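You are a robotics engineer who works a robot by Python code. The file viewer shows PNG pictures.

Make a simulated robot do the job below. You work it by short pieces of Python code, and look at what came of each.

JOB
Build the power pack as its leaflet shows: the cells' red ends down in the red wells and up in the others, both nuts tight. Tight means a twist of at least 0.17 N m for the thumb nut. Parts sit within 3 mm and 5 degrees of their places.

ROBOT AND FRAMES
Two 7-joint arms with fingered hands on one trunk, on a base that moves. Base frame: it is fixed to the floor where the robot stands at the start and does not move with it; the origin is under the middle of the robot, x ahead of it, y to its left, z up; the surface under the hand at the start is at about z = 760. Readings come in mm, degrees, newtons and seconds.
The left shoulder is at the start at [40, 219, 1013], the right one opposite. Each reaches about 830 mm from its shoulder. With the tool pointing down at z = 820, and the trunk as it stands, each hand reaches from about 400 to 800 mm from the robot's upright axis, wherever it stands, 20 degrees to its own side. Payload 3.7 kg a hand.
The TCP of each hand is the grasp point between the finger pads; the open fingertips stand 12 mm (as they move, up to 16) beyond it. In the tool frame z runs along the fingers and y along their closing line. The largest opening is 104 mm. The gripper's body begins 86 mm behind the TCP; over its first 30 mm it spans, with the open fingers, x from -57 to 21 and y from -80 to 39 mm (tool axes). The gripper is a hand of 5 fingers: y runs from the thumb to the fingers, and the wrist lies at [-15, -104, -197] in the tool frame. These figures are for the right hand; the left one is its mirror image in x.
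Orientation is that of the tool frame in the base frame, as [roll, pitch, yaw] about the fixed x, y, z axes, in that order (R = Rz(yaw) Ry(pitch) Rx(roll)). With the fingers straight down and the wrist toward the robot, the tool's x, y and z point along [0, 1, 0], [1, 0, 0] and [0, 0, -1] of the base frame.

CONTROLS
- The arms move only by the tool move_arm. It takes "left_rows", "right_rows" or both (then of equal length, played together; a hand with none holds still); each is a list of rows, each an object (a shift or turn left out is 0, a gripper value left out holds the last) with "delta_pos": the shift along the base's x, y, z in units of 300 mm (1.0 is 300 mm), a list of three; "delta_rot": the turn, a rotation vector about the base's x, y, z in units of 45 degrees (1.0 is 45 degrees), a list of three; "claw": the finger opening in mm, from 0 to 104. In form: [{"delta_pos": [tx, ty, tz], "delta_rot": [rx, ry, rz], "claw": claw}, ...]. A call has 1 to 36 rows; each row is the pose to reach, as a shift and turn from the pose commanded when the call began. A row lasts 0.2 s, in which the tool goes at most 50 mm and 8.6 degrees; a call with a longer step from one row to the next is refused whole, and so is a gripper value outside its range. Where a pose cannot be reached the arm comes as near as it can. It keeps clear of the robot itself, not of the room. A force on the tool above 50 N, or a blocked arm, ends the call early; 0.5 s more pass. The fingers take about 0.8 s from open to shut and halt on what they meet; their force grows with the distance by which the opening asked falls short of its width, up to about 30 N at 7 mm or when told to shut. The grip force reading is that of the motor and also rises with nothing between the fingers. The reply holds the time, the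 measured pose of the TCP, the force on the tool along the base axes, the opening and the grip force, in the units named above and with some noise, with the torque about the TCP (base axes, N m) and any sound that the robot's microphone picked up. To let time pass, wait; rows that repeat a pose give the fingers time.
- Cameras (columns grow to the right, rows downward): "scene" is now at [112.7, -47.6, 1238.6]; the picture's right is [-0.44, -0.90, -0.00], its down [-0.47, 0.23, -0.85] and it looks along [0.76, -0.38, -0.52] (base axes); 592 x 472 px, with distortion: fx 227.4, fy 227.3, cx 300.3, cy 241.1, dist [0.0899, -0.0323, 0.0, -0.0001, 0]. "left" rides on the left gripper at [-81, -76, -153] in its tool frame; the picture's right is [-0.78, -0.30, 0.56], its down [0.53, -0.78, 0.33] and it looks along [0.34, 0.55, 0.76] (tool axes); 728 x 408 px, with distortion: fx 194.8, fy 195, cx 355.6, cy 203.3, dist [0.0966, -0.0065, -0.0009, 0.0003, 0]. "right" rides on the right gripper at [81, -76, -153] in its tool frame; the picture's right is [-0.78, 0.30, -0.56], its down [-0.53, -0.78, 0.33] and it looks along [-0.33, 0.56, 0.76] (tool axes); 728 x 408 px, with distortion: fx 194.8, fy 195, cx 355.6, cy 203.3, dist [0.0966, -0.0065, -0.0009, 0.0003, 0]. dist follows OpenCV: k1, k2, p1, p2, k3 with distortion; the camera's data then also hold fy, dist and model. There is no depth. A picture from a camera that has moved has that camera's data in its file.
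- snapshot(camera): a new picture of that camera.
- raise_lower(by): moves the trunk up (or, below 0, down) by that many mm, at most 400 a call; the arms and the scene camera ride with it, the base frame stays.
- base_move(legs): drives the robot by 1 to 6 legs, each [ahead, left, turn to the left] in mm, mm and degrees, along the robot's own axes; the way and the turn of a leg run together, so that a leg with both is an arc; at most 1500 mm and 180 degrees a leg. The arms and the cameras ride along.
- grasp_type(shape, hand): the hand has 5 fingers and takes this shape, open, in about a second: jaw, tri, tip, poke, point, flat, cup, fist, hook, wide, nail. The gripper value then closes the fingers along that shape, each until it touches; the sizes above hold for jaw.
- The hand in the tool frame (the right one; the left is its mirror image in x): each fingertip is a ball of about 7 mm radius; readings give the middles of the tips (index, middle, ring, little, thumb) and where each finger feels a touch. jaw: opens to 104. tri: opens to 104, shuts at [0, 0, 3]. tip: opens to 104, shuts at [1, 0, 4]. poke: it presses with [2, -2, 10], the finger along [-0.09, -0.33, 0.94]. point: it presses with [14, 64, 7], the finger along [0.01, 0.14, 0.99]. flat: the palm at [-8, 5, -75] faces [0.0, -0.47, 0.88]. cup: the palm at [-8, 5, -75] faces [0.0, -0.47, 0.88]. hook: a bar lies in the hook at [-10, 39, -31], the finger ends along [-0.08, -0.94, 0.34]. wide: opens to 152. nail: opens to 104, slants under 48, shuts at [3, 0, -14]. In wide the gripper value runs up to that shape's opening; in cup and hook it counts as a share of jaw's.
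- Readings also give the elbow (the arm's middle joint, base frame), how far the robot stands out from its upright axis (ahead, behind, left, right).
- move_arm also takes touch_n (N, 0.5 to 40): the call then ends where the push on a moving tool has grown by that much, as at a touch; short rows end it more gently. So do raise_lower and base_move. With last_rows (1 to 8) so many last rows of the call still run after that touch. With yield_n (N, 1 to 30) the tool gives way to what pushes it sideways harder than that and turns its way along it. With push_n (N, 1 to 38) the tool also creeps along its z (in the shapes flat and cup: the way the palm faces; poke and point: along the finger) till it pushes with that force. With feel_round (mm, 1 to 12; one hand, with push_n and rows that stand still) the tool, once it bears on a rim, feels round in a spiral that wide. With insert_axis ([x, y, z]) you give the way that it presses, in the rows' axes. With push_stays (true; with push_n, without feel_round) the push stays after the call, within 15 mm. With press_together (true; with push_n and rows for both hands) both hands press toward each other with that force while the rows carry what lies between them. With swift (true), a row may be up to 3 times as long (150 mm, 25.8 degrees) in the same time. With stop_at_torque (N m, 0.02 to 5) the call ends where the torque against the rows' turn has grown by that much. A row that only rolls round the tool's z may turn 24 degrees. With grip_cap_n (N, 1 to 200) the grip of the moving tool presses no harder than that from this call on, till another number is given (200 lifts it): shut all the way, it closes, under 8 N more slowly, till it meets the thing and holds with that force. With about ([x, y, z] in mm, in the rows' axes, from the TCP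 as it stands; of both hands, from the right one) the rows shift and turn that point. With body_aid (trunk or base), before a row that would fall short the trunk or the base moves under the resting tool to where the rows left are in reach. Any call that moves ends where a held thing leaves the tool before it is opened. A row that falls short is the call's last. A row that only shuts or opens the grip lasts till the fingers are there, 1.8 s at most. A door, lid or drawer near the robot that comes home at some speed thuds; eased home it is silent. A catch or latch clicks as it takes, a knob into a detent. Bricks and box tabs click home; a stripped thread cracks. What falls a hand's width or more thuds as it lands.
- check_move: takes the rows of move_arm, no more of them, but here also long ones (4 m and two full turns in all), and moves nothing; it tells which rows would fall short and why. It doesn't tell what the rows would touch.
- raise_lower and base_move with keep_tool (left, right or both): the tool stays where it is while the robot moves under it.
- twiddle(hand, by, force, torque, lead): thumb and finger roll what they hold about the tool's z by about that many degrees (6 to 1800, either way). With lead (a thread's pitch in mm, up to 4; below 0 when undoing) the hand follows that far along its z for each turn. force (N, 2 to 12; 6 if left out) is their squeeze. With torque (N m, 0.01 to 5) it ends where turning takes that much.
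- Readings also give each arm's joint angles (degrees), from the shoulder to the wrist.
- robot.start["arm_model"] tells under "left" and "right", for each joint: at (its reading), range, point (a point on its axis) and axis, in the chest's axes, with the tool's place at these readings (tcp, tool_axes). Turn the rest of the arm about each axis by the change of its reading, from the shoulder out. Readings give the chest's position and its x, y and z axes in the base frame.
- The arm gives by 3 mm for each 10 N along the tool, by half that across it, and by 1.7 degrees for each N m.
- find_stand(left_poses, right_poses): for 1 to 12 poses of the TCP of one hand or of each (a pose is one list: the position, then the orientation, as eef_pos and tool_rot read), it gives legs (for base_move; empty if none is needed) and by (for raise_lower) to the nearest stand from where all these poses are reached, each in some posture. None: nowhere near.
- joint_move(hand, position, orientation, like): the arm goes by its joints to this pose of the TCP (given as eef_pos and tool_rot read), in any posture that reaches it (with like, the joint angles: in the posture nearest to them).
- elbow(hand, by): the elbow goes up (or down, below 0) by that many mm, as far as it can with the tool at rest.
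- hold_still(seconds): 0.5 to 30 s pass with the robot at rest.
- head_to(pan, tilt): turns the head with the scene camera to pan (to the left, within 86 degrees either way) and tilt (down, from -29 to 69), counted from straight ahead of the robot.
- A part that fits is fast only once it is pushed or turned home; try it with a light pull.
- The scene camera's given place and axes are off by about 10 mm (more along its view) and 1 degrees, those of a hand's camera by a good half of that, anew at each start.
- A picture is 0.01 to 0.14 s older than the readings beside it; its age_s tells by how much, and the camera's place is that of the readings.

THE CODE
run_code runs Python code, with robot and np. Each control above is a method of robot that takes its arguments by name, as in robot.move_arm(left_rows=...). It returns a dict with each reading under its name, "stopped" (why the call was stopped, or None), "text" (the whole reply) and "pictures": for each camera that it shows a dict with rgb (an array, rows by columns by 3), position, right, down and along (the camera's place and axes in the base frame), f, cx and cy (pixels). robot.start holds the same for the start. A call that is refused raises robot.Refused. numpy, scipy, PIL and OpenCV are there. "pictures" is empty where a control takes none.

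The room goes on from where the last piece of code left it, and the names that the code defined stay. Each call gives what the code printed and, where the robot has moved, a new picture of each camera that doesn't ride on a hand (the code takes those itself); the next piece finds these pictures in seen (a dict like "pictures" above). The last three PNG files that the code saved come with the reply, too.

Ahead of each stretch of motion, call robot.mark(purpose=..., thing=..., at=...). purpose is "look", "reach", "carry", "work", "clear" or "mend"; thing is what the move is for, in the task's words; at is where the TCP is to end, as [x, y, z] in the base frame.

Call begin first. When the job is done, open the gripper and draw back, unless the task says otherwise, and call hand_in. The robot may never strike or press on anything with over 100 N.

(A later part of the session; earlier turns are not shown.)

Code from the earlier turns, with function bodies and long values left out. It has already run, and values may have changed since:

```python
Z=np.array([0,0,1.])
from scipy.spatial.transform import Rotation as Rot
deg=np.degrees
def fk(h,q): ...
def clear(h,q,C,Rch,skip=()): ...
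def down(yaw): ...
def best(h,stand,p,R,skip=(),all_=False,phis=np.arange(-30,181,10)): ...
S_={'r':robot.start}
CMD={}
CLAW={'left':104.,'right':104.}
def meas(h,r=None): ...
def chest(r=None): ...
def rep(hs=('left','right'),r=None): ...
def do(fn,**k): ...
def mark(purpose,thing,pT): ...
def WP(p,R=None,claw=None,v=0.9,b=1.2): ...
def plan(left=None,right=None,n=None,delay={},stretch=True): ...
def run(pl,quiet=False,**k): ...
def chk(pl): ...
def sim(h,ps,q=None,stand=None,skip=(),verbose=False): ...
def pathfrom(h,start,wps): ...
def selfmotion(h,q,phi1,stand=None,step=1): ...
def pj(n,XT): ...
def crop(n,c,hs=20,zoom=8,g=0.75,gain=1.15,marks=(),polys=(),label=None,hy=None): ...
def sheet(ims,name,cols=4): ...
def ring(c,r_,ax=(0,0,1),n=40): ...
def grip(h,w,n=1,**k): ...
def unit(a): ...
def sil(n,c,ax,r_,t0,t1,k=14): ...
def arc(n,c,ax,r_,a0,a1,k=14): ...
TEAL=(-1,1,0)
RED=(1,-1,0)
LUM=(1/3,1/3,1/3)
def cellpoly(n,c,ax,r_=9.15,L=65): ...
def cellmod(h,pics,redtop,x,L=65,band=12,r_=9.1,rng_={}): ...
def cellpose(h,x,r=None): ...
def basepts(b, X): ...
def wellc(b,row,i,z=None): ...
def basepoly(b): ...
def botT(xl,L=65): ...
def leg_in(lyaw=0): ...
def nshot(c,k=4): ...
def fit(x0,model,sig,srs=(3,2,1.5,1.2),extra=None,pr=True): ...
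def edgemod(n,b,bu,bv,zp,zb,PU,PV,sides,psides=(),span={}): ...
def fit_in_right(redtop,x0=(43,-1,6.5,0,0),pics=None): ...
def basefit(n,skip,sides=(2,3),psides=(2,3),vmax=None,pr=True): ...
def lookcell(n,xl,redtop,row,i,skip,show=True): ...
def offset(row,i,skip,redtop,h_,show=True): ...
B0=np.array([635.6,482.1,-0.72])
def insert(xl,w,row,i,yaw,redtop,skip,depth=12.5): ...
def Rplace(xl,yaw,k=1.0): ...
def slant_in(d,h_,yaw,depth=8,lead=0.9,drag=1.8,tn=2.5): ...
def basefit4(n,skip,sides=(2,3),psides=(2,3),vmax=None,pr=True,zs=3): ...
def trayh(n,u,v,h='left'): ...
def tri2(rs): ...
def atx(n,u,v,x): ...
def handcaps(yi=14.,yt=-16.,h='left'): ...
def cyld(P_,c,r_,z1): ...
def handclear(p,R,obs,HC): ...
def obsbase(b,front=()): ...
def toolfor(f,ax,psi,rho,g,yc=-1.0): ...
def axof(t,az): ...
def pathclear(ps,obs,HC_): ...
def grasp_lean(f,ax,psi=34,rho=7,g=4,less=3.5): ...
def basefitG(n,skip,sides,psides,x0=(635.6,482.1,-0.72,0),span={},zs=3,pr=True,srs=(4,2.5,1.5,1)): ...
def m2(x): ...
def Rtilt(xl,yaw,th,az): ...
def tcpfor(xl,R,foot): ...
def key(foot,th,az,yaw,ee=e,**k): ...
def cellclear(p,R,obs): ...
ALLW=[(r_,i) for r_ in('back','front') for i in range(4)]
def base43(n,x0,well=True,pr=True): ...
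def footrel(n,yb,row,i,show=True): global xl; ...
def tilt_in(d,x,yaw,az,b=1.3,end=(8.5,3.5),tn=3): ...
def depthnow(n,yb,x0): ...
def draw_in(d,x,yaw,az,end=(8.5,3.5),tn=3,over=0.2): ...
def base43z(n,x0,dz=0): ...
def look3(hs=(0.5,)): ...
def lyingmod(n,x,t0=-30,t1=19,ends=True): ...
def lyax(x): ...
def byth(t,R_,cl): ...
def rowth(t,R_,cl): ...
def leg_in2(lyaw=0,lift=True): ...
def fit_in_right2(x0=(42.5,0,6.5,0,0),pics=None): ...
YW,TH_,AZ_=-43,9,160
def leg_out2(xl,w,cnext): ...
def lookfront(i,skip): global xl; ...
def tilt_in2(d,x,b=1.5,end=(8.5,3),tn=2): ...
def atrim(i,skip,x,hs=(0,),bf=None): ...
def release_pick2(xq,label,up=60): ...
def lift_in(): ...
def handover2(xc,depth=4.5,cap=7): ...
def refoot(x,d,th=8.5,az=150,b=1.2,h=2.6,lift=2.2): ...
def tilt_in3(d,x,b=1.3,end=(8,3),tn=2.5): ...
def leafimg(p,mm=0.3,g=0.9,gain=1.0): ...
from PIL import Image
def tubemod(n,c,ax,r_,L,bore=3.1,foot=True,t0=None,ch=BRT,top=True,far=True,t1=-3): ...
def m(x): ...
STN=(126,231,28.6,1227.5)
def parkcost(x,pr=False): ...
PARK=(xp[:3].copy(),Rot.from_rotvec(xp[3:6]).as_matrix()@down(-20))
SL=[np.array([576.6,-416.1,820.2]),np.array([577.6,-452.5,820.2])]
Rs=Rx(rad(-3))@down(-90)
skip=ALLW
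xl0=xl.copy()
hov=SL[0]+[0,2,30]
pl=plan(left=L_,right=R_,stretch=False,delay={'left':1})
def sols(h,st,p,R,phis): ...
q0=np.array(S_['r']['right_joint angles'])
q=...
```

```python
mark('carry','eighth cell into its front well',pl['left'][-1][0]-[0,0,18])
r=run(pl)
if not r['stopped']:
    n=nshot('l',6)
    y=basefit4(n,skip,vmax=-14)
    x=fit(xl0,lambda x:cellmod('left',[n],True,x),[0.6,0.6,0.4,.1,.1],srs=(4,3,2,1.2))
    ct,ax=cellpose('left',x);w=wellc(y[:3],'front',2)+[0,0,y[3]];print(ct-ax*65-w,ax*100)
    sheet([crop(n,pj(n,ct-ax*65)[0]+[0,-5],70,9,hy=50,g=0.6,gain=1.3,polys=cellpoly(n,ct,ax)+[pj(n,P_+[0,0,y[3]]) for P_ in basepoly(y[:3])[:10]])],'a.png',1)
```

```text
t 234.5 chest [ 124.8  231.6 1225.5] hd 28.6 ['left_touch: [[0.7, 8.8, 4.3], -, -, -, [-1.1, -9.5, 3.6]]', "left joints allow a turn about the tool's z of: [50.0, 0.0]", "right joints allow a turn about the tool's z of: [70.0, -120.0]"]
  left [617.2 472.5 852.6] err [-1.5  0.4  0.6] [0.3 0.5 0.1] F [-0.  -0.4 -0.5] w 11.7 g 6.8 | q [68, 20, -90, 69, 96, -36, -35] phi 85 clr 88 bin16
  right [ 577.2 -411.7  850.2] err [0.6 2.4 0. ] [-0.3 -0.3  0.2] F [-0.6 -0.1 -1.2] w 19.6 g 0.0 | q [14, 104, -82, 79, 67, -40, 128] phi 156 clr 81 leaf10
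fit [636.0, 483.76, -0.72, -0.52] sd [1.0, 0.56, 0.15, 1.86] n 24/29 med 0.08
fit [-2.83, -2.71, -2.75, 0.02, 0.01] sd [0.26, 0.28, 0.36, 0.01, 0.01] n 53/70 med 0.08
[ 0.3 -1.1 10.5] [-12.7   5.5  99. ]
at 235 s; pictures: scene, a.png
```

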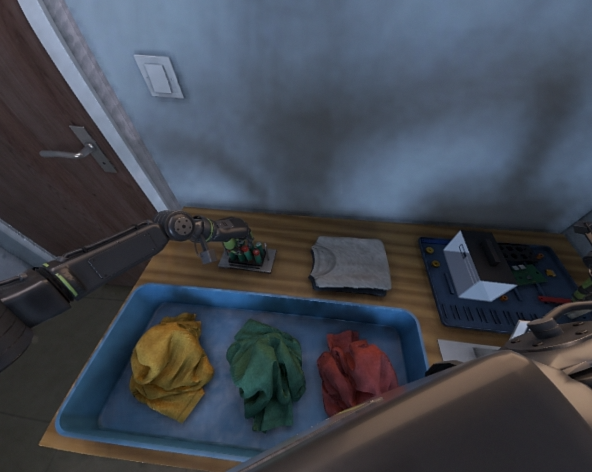

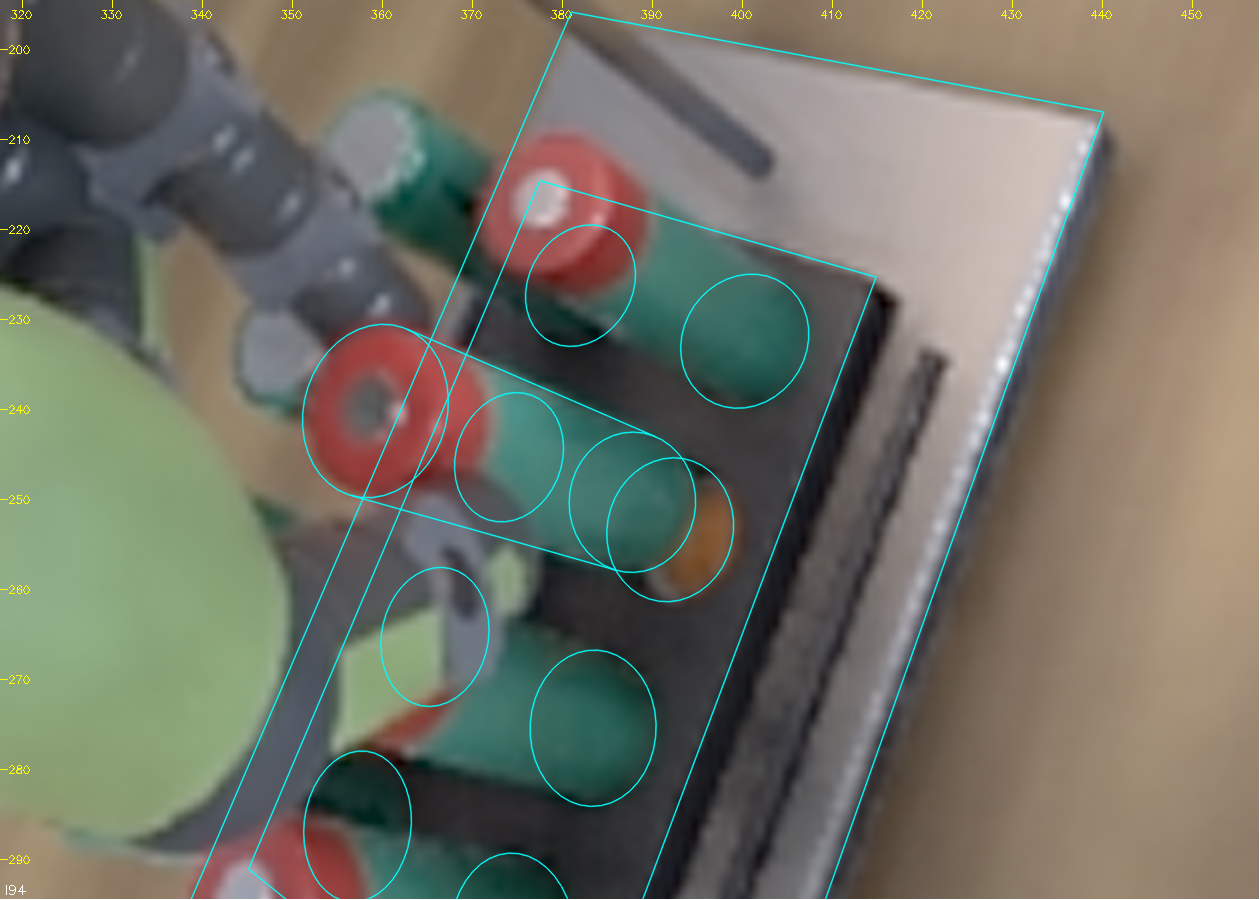

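```python
xl=x.copy();d=ct-ax*65-w+[-1.0,0,1.7]
def tilt_in4(d,x,b=1.3,end=(8,3),tn=2):
    pc,Rc0=CMD['left'];f0=pc+Rc0@botT(x);w=f0-d;a=meas('left')[1]@unit([-x[3],-x[4],-1]);az=deg(np.arctan2(a[1],a[0]));hi=-axof(90,az)
    R1=Rtilt(x,YW,end[1],az);dw=Rot.from_matrix(R1@Rc0.T).as_rotvec()
    ks=[(b,6,0),(b,2.2,0),(b,0,0),(b*.5,-2,0),(0.1,-4,0.1),(0.2,-6,0.55),(0.2,-end[0],1)]
    ps=[]
    for o,z,t in ks:
        R=Rot.from_rotvec(dw*t).as_matrix()@Rc0;ps.append((tcpfor(x,R,w+hi*o+[0,0,z]),R,None))
    return run({'left':ps},touch_n=tn)
r=tilt_in4(d,x)
tp,d=atrim(2,skip,x,(1,0))
```

```text
STOPPED: stopped in row 6 (left hand): the force on the tool changed by as much as was asked; the commanded pose now lies on the row's line, as far along as the tool got
t 236.2 chest [ 124.5  231.6 1225.5] hd 28.6 ['left_touch: [[0.0, 9.2, 4.2], -, -, -, [-2.0, -8.8, 3.5]]', "left joints allow a turn about the tool's z of: [40.0, 0.0]", "stopped in row 6 (left hand): the force on the tool changed by as much as was asked; the commanded pose now lies on the row's line, as far along as the tool got"]
  left [619.  470.2 839.8] err [0. 0. 0.] [0. 0. 0.] F [-0.1 -0.3  0.7] w 13.3 g 6.5 | q [67, 19, -90, 66, 97, -35, -37] phi 84 clr 76 bin16
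fit [636.54, 484.0, -0.72] sd [0.34, 0.21, 0.15] n 24/29 med 0.09
fit [623.91, 469.94, 781.61, 9.03] sd [0.38, 0.3, 0.05, 0.14] n 26/36 med 0.12
1 [ 2.4 -0.2  1. ] len 61.2 axis [-14.9   0.3  98.9] top z 842.1
fit [624.45, 469.97, 780.61, 9.03] sd [0.39, 0.3, 0.05, 0.14] n 27/36 med 0.14
0 [ 2.9 -0.2  0. ] len 62.3 axis [-15.5   0.3  98.8] top z 842.1
at 236 s; pictures: scene, a.png
```

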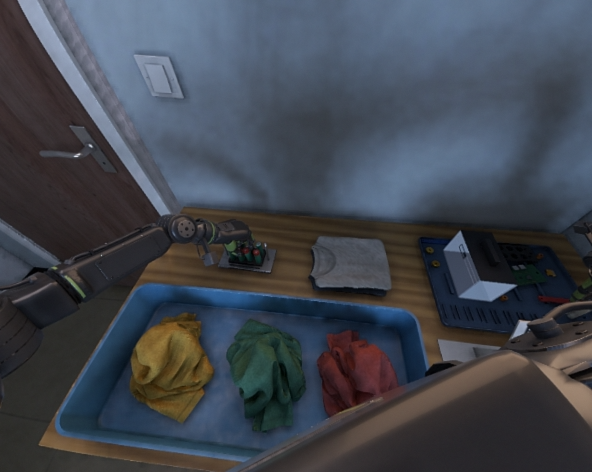

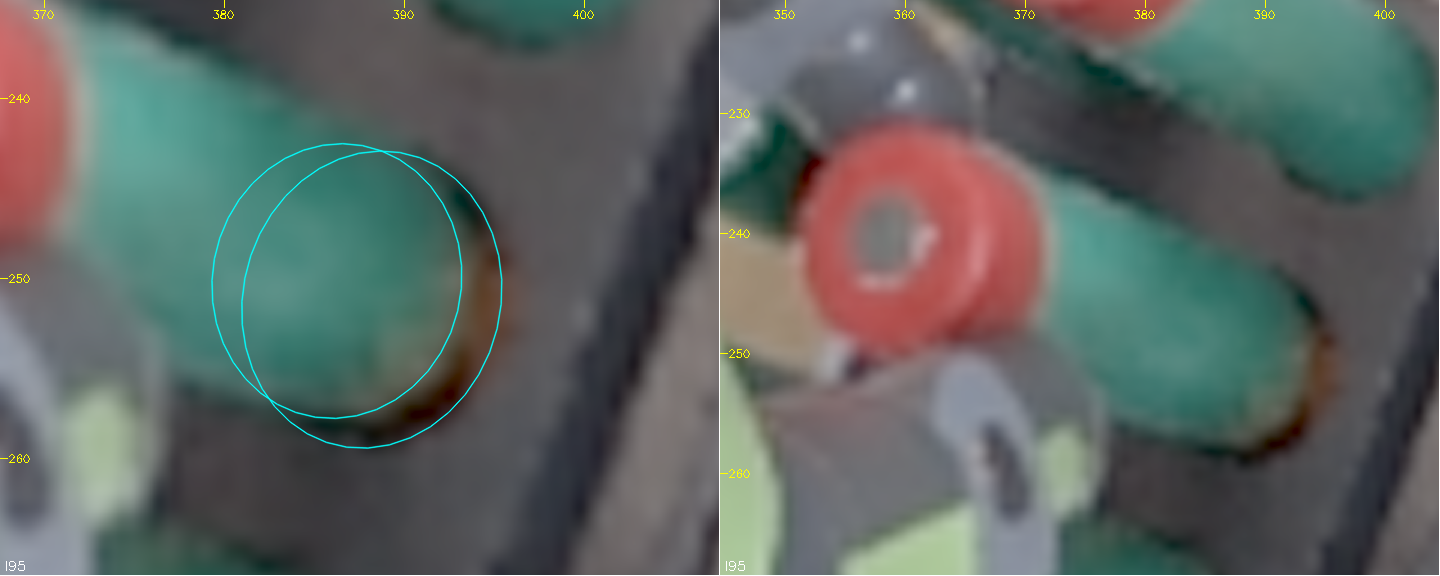

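```python
p,R=meas('left');a=R.T@unit(tp-d);xn=np.r_[x[:3],a[0]/a[2],a[1]/a[2]];print(xn)
pc,Rc0=CMD['left'];f0=pc+Rc0@botT(xn);R1=Rtilt(xn,YW,2.5,170);dw=Rot.from_matrix(R1@Rc0.T).as_rotvec();print(deg(dw))
ps=[]
for o,t in (((0,0,1.3),0),((-3.0,0.3,1.3),0),((-3.0,0.3,-0.7),0),((-2.7,0.3,-2.5),0.1),((-2.5,0.3,-4.5),0.4),((-2.4,0.3,-6.5),0.75),((-2.4,0.3,-8),1)):
    R_=Rot.from_rotvec(dw*t).as_matrix()@Rc0;ps.append((tcpfor(xn,R_,f0+o),R_,None))
r=run({'left':ps},touch_n=2.5)
tp,d=atrim(2,skip,x,(1,0))
```

```text
[-2.8 -2.7 -2.8  0.1 -0. ]
[-0.3  6.5 -0.2]
t 238.0 chest [ 125.   231.4 1225.5] hd 28.6 ['left_touch: [[-0.1, 9.0, 3.8], -, -, -, [-2.5, -8.9, 2.8]]', "left joints allow a turn about the tool's z of: [30.0, -10.0]"]
  left [622.5 472.1 832.7] err [-1.1  1.4  0.6] [-0.2  0.1  0.2] F [-0.6 -0.8  0.4] w 13.3 g 6.8 | q [67, 14, -88, 57, 101, -43, -40] phi 83 clr 88 bin16
fit [636.95, 483.21, -0.72] sd [0.29, 0.22, 0.15] n 23/29 med 0.1
fit [620.67, 469.2, 781.61, 9.0] sd [0.29, 0.22, 0.05, 0.14] n 32/36 med 0.13
1 [-1.3 -0.2  1. ] len 54.0 axis [-3.9  5.4 99.8] top z 835.5
fit [621.14, 469.15, 780.61, 9.01] sd [0.29, 0.22, 0.05, 0.14] n 32/36 med 0.1
0 [-0.8 -0.2 -0. ] len 55.0 axis [-4.6  5.4 99.7] top z 835.5
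at 238 s; pictures: scene, a.png
```

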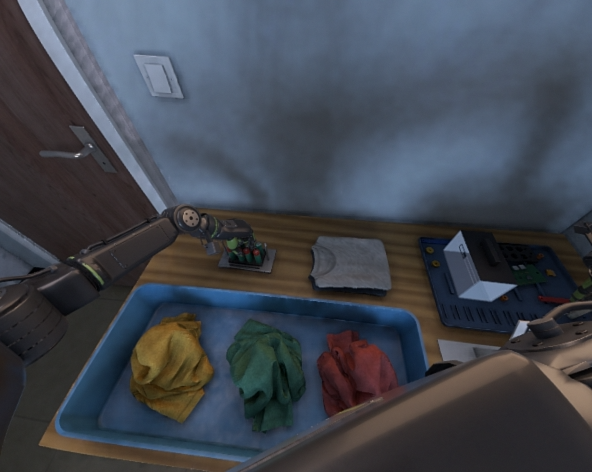

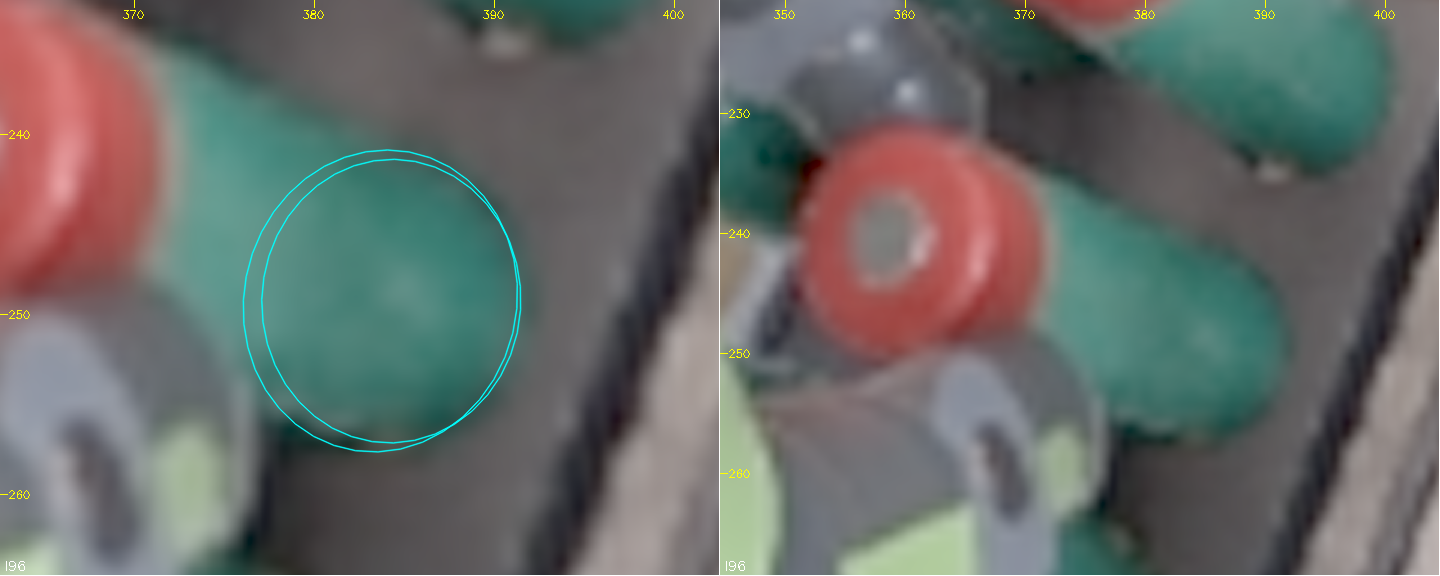

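```python
q0=np.array(S_['r']['right_joint angles']);Cc,Rcc=chest()
qq=selfmotion('right',q0,137)[-1];dz=fk('right',qq)[3][2]-fk('right',q0)[3][2];print(np.round(qq),dz,clear('right',qq,Cc,Rcc))
p0,R=CMD['left']
pl=plan(left=[WP(p0+[0,0,62],v=0.5,b=0.4),WP((612,600,912),v=0.8),WP(*PARK,v=0.8)])
q=sim('left',pl['left'],verbose=2);OB=obsbase(B0,(0,1,3));print(pathclear(pl['left'][1:],OB,handcaps(18,-19))[0]);chk(pl)
```

```text
[  62.  105. -113.   79.   58.  -51.  120.] -30.61237013668139 (np.float64(67.27920533114295), 'leaf', 10)
    0 [623.6 470.8 844.6] [ 68  14 -88  58 101 -44 -39] phi 83 100 bin16 err 0.0
    2 [622.4 484.  895.2] [ 73  17 -87  63 102 -48 -35] phi 84 141 bin14 err 0.0
    4 [615.3 562.8 906.4] [ 73  22 -83  57 108 -54 -48] phi 82 143 bin14 err 0.0
    6 [610.4 624.3 903.3] [ 68  29 -75  55 115 -51 -59] phi 78 118 bin14 err 0.0
    8 [608.4 653.8 892.7] [ 59  33 -66  55 123 -44 -69] phi 73 83 bin14 err 0.0
    10 [606.4 683.3 882.1] [ 49  32 -53  51 134 -43 -83] phi 65 55 bin14 err 0.1
    12 [605.3 699.9 876.2] [ 45  30 -46  46 139 -44 -91] phi 59 45 bin14 err 0.0
 sim left 13 rows: clr 45 bin14 @12 lim 25@12 err 0.1 dq 7 end [45, 30, -46, 46, 139, -44, -91] phi 59
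(24.044170556837024, 'f1', 'ttip', 0)
13 rows; every row is in reach
at 238 s; pictures: scene
```

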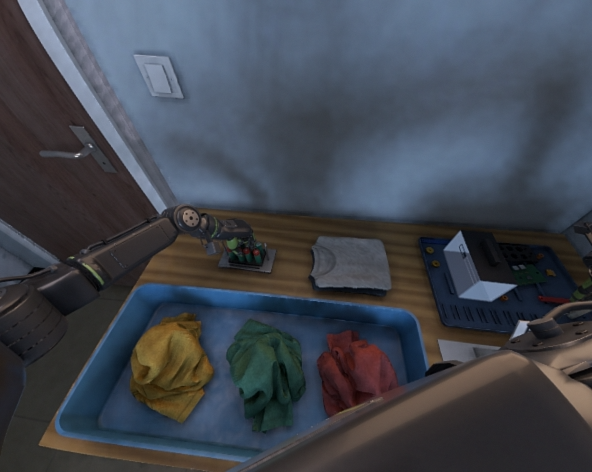

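```python
mark('clear','last cell in its well',PARK[0])
do('move_arm',left_rows=[{'claw':22.}]);CLAW['left']=22.
pl=plan(left=[WP(p0+[0,0,62],v=0.5,b=0.4),WP((612,600,912),v=0.8),WP(*PARK,v=0.8)])
r=run(pl)
mark('reach','first sleeve',SL[0]-[0,0,4])
r=do('elbow',hand='right',by=-31);rep()
nl=nshot('l',8);nr=nshot('r',6)
sheet([crop(nl,(520,140),110,4,hy=100,g=0.6,gain=1.3),crop(nr,(340,220),110,4,hy=100,g=0.6,gain=1.3)],'a.png',2)
```

```text
t 242.6 chest [ 125.3  231.5 1225.3] hd 28.6 ["left joints allow a turn about the tool's z of: [20.0, -60.0]"]
  left [604.5 702.1 874.6] err [-0.8  2.3 -1.6] [-0.3 -0.1  0.3] F [0.1 0.2 0.3] w 19.3 g 0.0 | q [45, 30, -45, 46, 139, -44, -91] phi 59 clr 45 bin16
t 244.4 chest [ 125.2  233.5 1224.4] hd 28.6 []
  left [604.5 702.4 874.7] err [-0.8  2.6 -1.5] [-0.2 -0.1  0.3] F [0.5 0.4 0.2] w 19.3 g 0.0 | q [45, 30, -45, 46, 139, -44, -91] phi 59 clr 45 bin16
  right [ 577.2 -411.9  850.6] err [0.6 2.2 0.4] [-0.4 -0.3  0.2] F [0.2 0.1 0.4] w 18.9 g 0.1 | q [57, 105, -110, 79, 59, -50, 120] phi 139 clr 70 leaf10
at 244 s; pictures: scene, a.png
```

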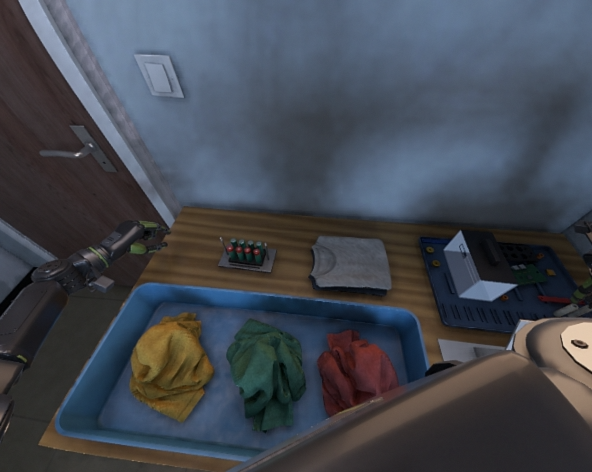

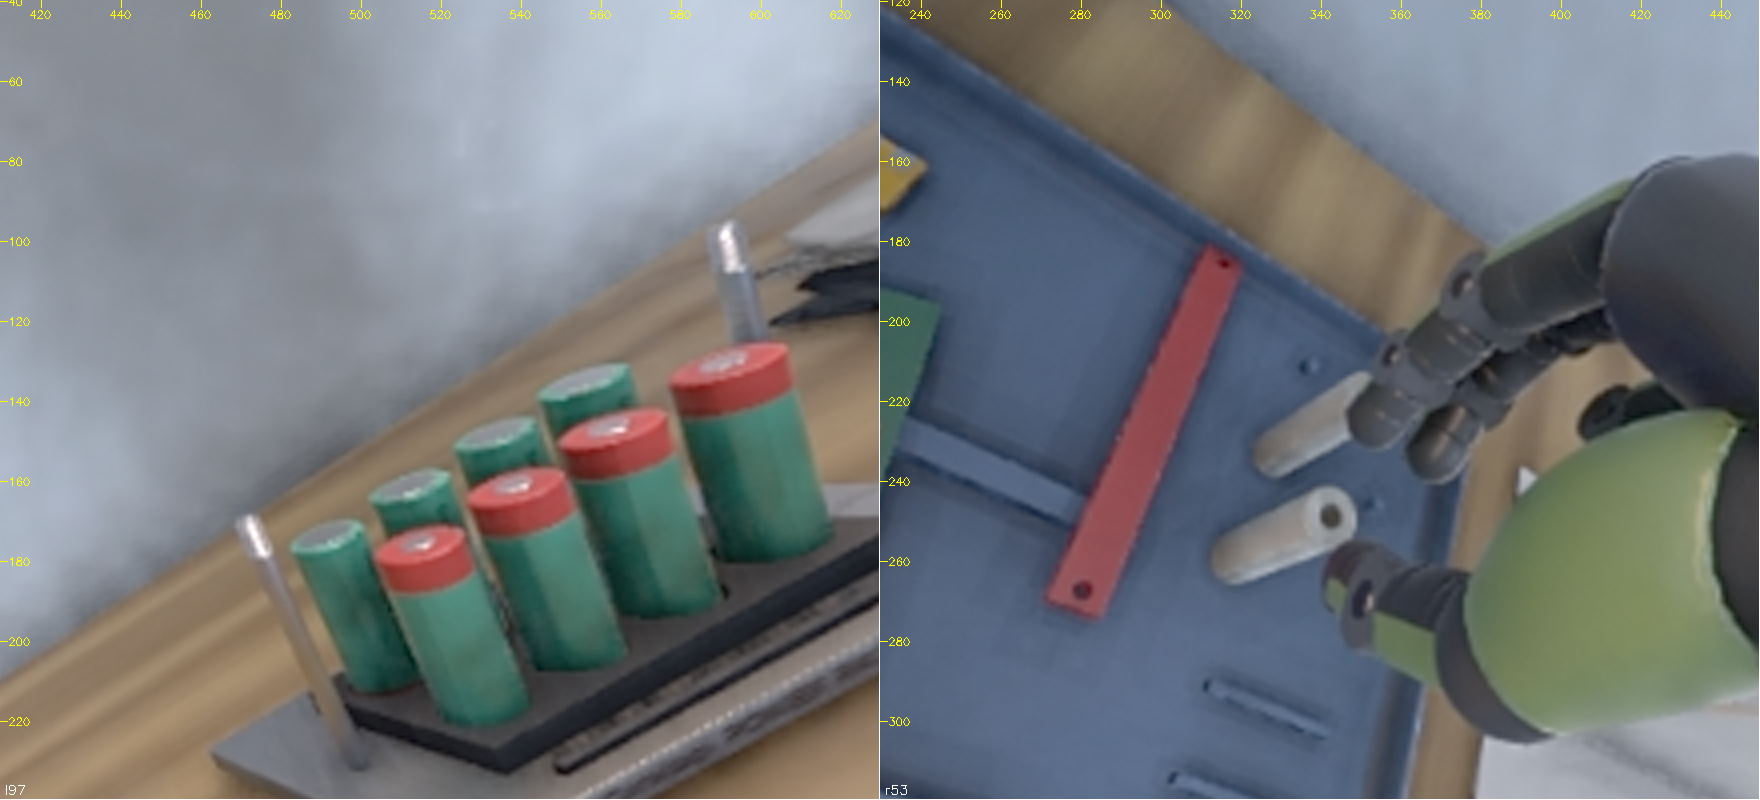

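```python
n='r53'
x=fit([576.6,-416.1,820.2],lambda x:tubemod(n,np.array(x),Z,7.66,56.3,3.4,far=True),[4,4,1.5],srs=(4,2.5,1.2));print(x-SL[0])
sl=x.copy()
a=crop(n,pj(n,sl-[0,0,25])[0],30,12,hy=25,polys=cellpoly(n,sl,Z,7.66,56.3))
n='l97'
def topsmod(n,x):
    o=[]
    for i in range(4):
        c=wellc(x[:3],'front',i)+[0,0,x[3]]
        o+=[(n,X,Xo,TEAL,1,10) for X,Xo in sil(n,c,Z,9.1,3,12,4)][:0]
        X,Xo=arc(n,c,Z,9.1,-50,50,8);o.append((n,X,X-Z,TEAL,1,10))
    for sg in (1,-1):
        c=basepts(x[:3],np.array([[0,sg*69.7,771+x[3]]]))[0]
        if sg>0: o+=[(n,X,Xo,(-1,0,1),0,6) for X,Xo in sil(n,c,Z,2.5,25,70,8)][:0]
    return o
yl=fit([635.6,482.1,-0.72,0],lambda x:topsmod(n,x)+edgemod(n,x[:3],30,56,771+x[3],780.6+x[3],46.3,88.4,(1,2),(),{1:slice(7,14)}),[4,4,.1,3],srs=(5,3,1.5))
P_=[pj(n,ring(wellc(yl[:3],r_,i)+[0,0,yl[3]+54.9],9.1)) for r_,i in ALLW]+[pj(n,q_+[0,0,yl[3]]) for q_ in basepoly(yl[:3])]
sheet([a,crop(n,(545,170),95,6,hy=80,g=0.6,gain=1.3,polys=P_)],'a.png',2)
```

```text
fit [576.23, -415.8, 819.25] sd [0.43, 0.44, 0.93] n 64/64 med 0.07
[-0.4  0.3 -0.9]
fit [637.74, 481.22, -0.71, -0.21] sd [1.94, 1.75, 0.1, 1.89] n 29/53 med 0.09
at 244 s; pictures: none, as the robot has not moved
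```

View a.png

```text
The path a.png is not an absolute path, it should start with `/`. Maybe you meant /a.png?
```

```python
Image.fromarray(crop(n,(545,170),95,7,hy=80,g=0.6,gain=1.3,polys=P_)).save('b.png')
Image.fromarray(a).save('a.png')
```

```text
at 244 s; pictures: b.png, a.png
```

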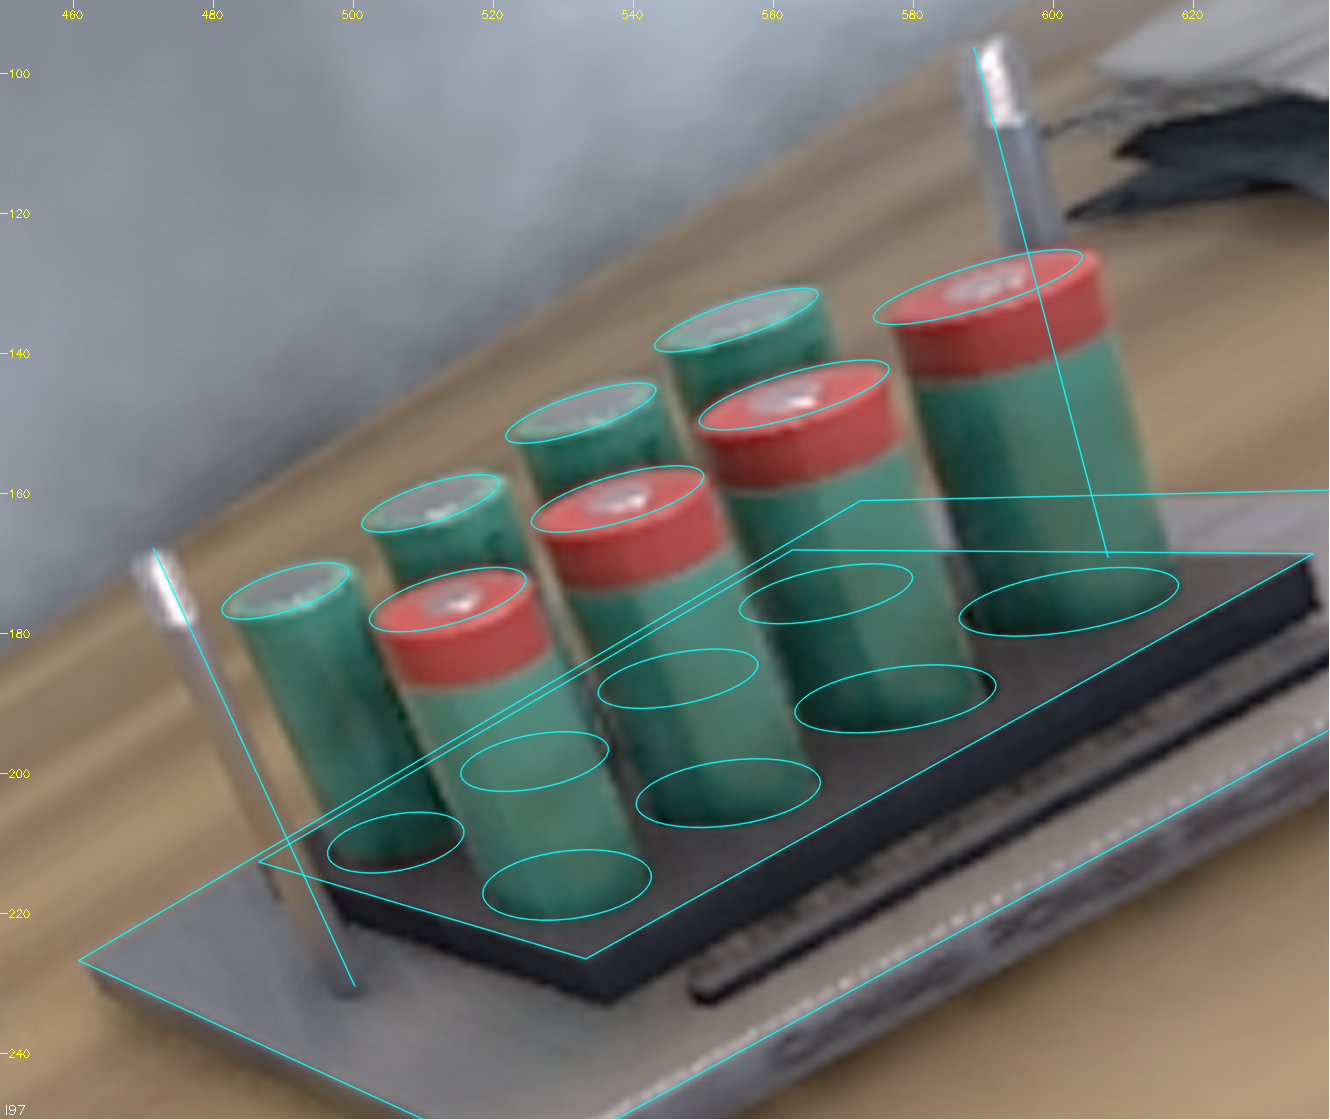

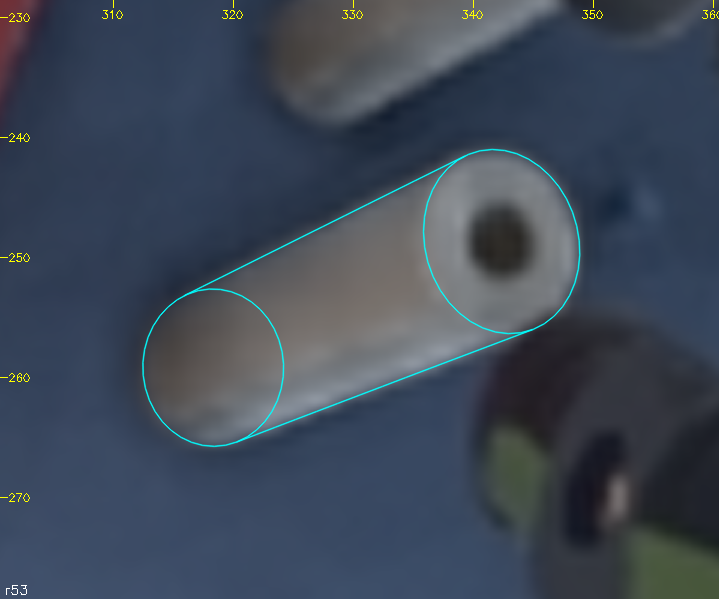

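```python
def pick_tube(top,R,depth=5,yc=1.5,op=20,cap=6,k=0.75,up=12):
    e=(CMD['right'][0]-meas('right')[0])*k;g=np.array(top)-R@[0.2,yc,-depth]
    r=run(plan(right=[WP(g+e+[0,0,depth+up],R,op,v=0.35,b=0.1),WP(g+e,R,v=0.15)]),touch_n=4)
    return r
r=pick_tube(sl+[0,0,0.4],down(-90))
n=nshot('r',5)
x=fit(sl,lambda x:tubemod(n,np.array(x),Z,7.66,56.3,3.4,far=True),[4,4,1.5],srs=(4,2.5,1.2));p,R=meas('right');print('top in tool',R.T@(x-p))
sheet([crop(n,(345,245),40,10,hy=32,g=0.6,gain=1.3,polys=cellpoly(n,x,Z,7.66,56.3))],'a.png',1)
```

```text
t 246.2 chest [ 125.5  233.4 1224.4] hd 28.6 ["right joints allow a turn about the tool's z of: [60.0, -80.0]"]
  right [ 577.2 -414.3  815. ] err [1.6 1.7 0.6] [-0.3 -0.1 -0.1] F [-0.6  0.2 -0.1] w 18.9 g 0.0 | q [56, 100, -116, 72, 66, -42, 119] phi 147 clr 58 leaf9
fit [576.72, -416.58, 819.19] sd [0.45, 0.41, 0.79] n 64/64 med 0.08
top in tool [-0.5  2.3 -4.2]
at 246 s; pictures: scene, a.png
```

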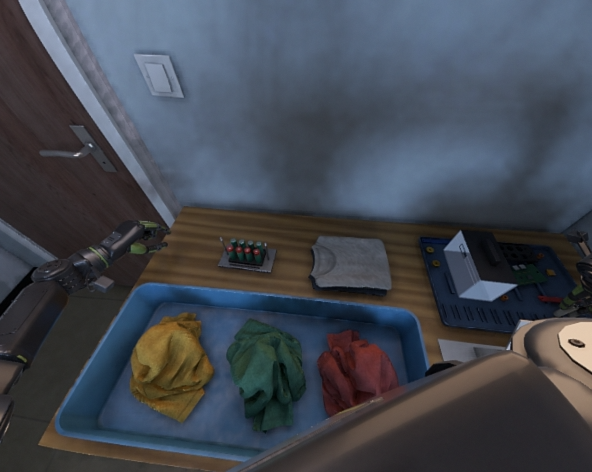

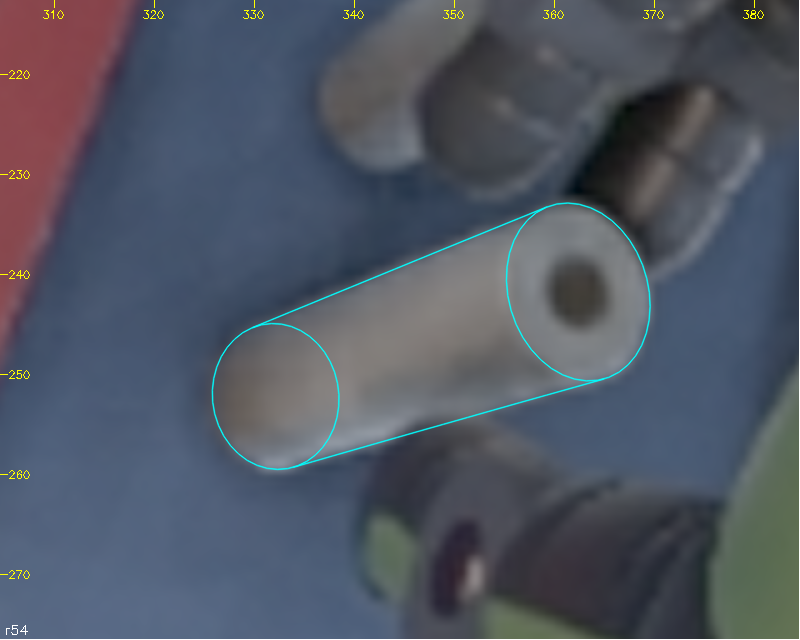

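```python
r=grip('right',0,grip_cap_n=6);print(r['right_fingertips'])
def carry_out(p_end,R_end,lift=16,zt=1000,via=None):
    p0,R0_=CMD['right']
    w=[WP(p0+[0,0,lift],v=0.25,b=0.15),WP(np.r_[p0[:2]+[8,20],max(950,p0[2]+110)],v=0.7)]+(via or [WP((665,-130,zt),down(-55)),WP((660,200,zt),down(-10))])+[WP(np.array(p_end)+[2,-18,40],R_end,v=0.8),WP(p_end,R_end,v=0.4)]
    return plan(right=w)
PL,PR=basepts(B0,np.array([[0,69.7,862.5]]))[0],basepts(B0,np.array([[0,-69.7,862.5]]))[0]
pl=carry_out(PL+[0,0,9+52],down(35));sim('right',pl['right']);chk(pl)
```

```text
t 247.1 chest [ 125.3  233.4 1224.4] hd 28.6 ['left_mean force: [-0.19, 0.07, 0.35]', 'right_mean force: [-0.01, 0.18, 0.3]', 'right_touch: [[4.8, 5.0, 3.6], [-4.9, 7.3, 4.8], -, -, [-1.2, -5.5, 2.2]]', "right joints allow a turn about the tool's z of: [60.0, -80.0]"]
  right [ 577.1 -414.2  815.5] err [1.5 1.7 1.1] [-0.3 -0.2 -0.1] F [ 0.1  1.3 -0.4] w 6.9 g 5.8 | q [56, 100, -116, 72, 66, -42, 119] phi 147 clr 59 leaf9
[[9.1, 8.5, 4.9], [-9.0, 11.4, 3.6], [-25.0, -6.8, -55.8], [-36.8, -8.0, -63.1], [0.4, -12.7, 3.5]]
 sim right 28 rows: clr 62 leaf9 @0 lim 12@17 err 0.1 dq 9 end [70, 7, -79, 70, 37, -70, 60] phi 72
28 rows; every row is in reach
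at 247 s; pictures: scene
```

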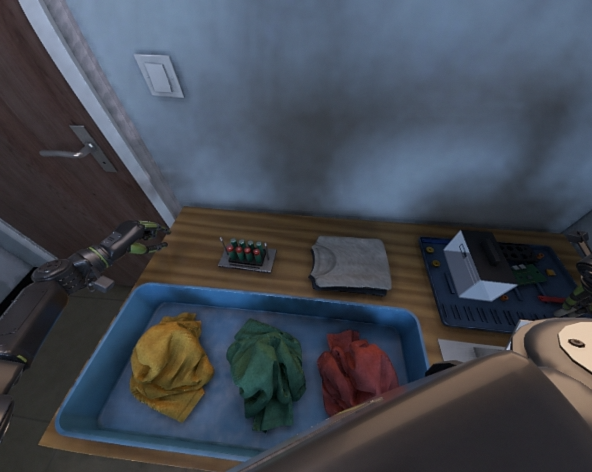

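```python
mark('carry','first sleeve onto the left post',PL+[0,0,-28])
r=run(pl)
nl=nshot('l',8);nr=nshot('r',8);p,R=meas('right');xt=np.array([-0.2,0.6,-4.3,0,0])
def tubepose(x,rd=None):
    p,R=meas('right',rd);return p+R@x[:3],R@unit([-x[3],-x[4],-1])
ct,ax=tubepose(xt)
post=lambda n,c,dz=30:cellpoly(n,c,Z,2.5,dz)
sheet([crop(n,pj(n,PL+[0,0,20])[0],45,9,hy=45,g=0.6,gain=1.3,polys=cellpoly(n,ct,ax,7.6,56.3)+post(n,PL)) for n in (nr,nl)],'a.png',2)
```

```text
t 253.4 chest [ 124.9  234.9 1226.2] hd 28.6 ['right_touch: [[5.6, 4.6, 4.1], [-5.5, 6.8, 3.7], -, -, [0.4, -5.2, 2.4]]', "right joints allow a turn about the tool's z of: [60.0, -80.0]"]
  right [636.5 556.  925.4] err [-0.   4.3  1.9] [ 0.6 -0.2  0.1] F [ 0.2 -0.6 -0.1] w 5.9 g 6.0 | q [71, 7, -80, 70, 38, -70, 61] phi 73 clr 169 bin14
at 253 s; pictures: scene, a.png
```

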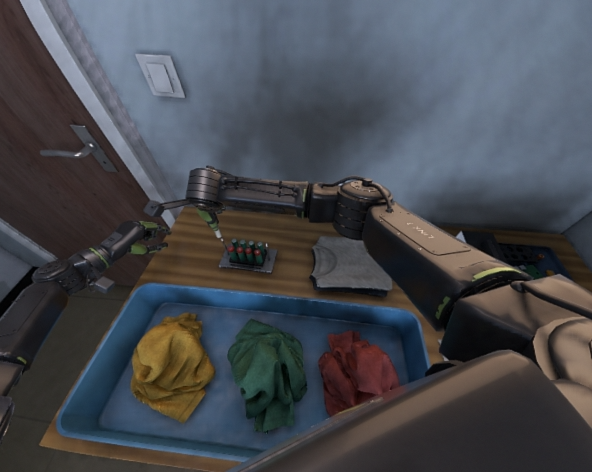

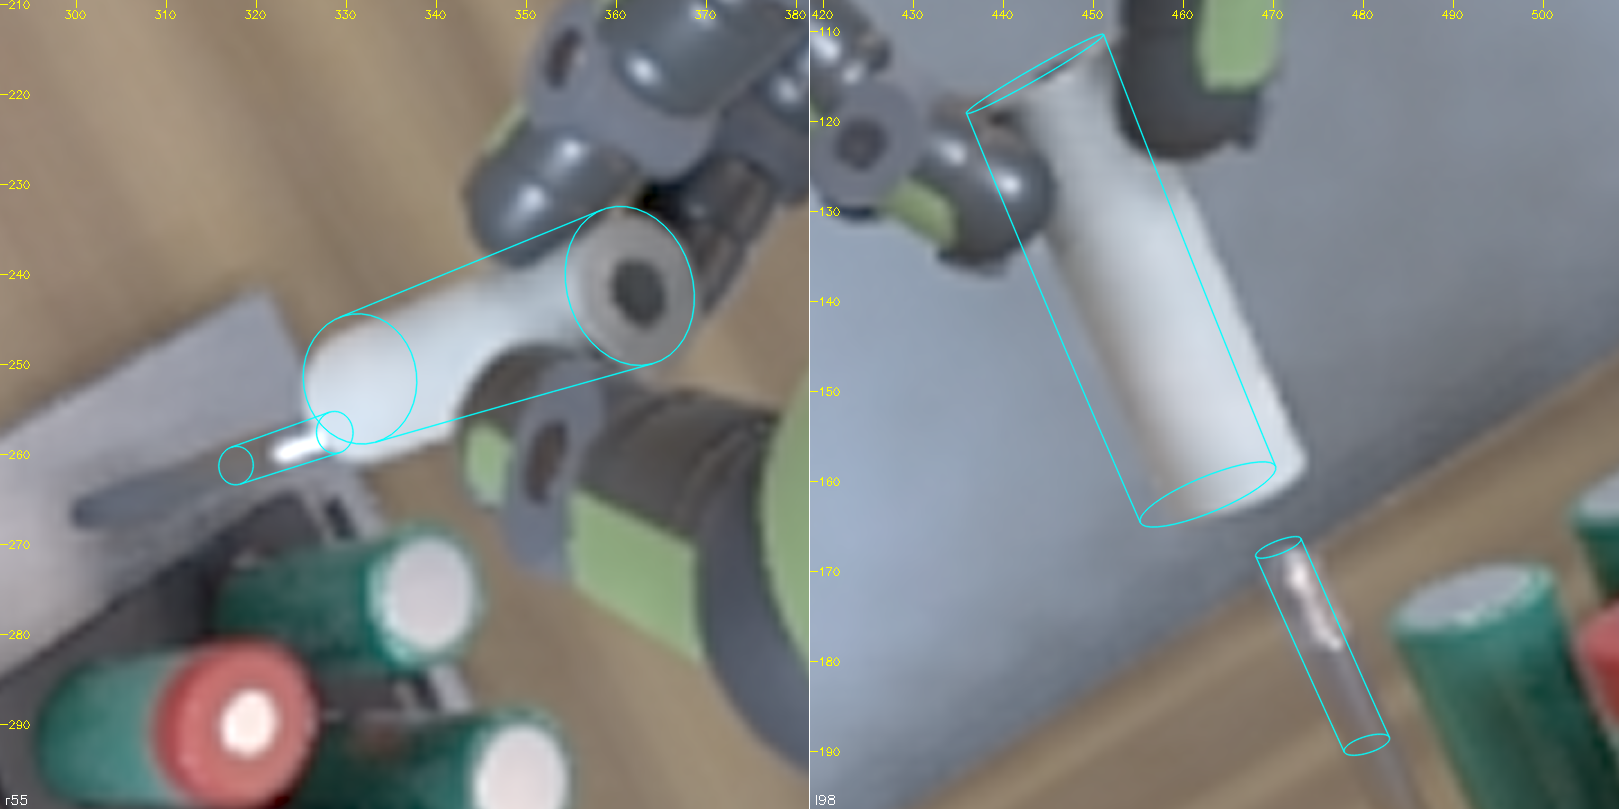

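```python
BLU=(-1,0,1)
GEO=dict(pv=69.7,pu=0.,pz=862.5,pr=2.5,ct=835.5)
def postc(b,sg,G=GEO): return basepts(b[:3],np.array([[G['pu'],sg*G['pv'],G['pz']+b[3]]]))[0]
def celltops(n,b,G=GEO,which=ALLW):
    o=[]
    for r_,i in which:
        c=wellc(b[:3],r_,i)*[1,1,0]+[0,0,G['ct']+b[3]]
        if r_=='front':
            o.append((n,*arc(n,c-Z*0.3,Z,8.9,100,260,10),RED,1,15));X,Xo=arc(n,c-Z*10.8,Z,9.1,-60,60,8);o.append((n,X,X-Z,RED,1,25))
        else: o.append((n,*arc(n,c-Z*0.3,Z,8.9,100,260,10),TEAL,1,12))
    return o
def postmod(n,b,sg,t0=-85,t1=-14,top=False,G=GEO,foot=False):
    c=postc(b,sg,G);o=[(n,X,Xo,BLU,1,5) for X,Xo in sil(n,c,Z,G['pr'],t0,t1,16)]
    if top: X,Xo=arc(n,c,Z,G['pr']*.7,150,210,3);o.append((n,X,X+Z,LUM,1,15))
    return o
nr,nl='r55','l98'
def m(x):
    G=dict(GEO,pv=x[8],pu=x[9],pz=x[10],pr=x[11]);br=np.r_[x[0:2],x[2],x[3]];bl=np.r_[x[4:6],x[6],x[7]]
    return celltops(nr,br,G)+celltops('l97',bl,G)+postmod(nr,br,1,-80,-20,G=G)+postmod('l97',bl,1,-60,-14,True,G)+postmod('l97',bl,-1,-22,-14,True,G)+edgemod(nr,br[:3],30,56,771+br[3],780.6+br[3],46.3,88.4,(),(0,1,2))
xb=fit([635.6,482.1,-0.72,0,637,481,-0.72,0,69.7,0,862.5,2.5],m,[3,3,.3,3]*2+[1,.5,2,.5],srs=(4,2.5,1.5,1.2))
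G=dict(GEO,pv=xb[8],pu=xb[9],pz=xb[10],pr=xb[11])
def showm(n,mods,c,hs,zoom,hy=None,g=0.6,gain=1.3):
    return crop(n,c,hs,zoom,hy=hy,g=g,gain=gain,polys=[pj(n,m_[1]) for m_ in mods if m_[0]==n])
sheet([showm(nr,m(xb),(320,300),75,6,75),showm('l97',m(xb),(540,160),80,6,75)],'a.png',2)
```

```text
fit [634.55, 482.37, -0.97, 3.18, 637.14, 481.36, -0.67, 0.05, 70.1, 0.25, 860.4, 2.77] sd [0.19, 0.19, 0.13, 0.5, 0.85, 0.89, 0.22, 0.51, 0.36, 0.28, 0.4, 0.06] n 265/368 med 0.13
at 253 s; pictures: a.png
```

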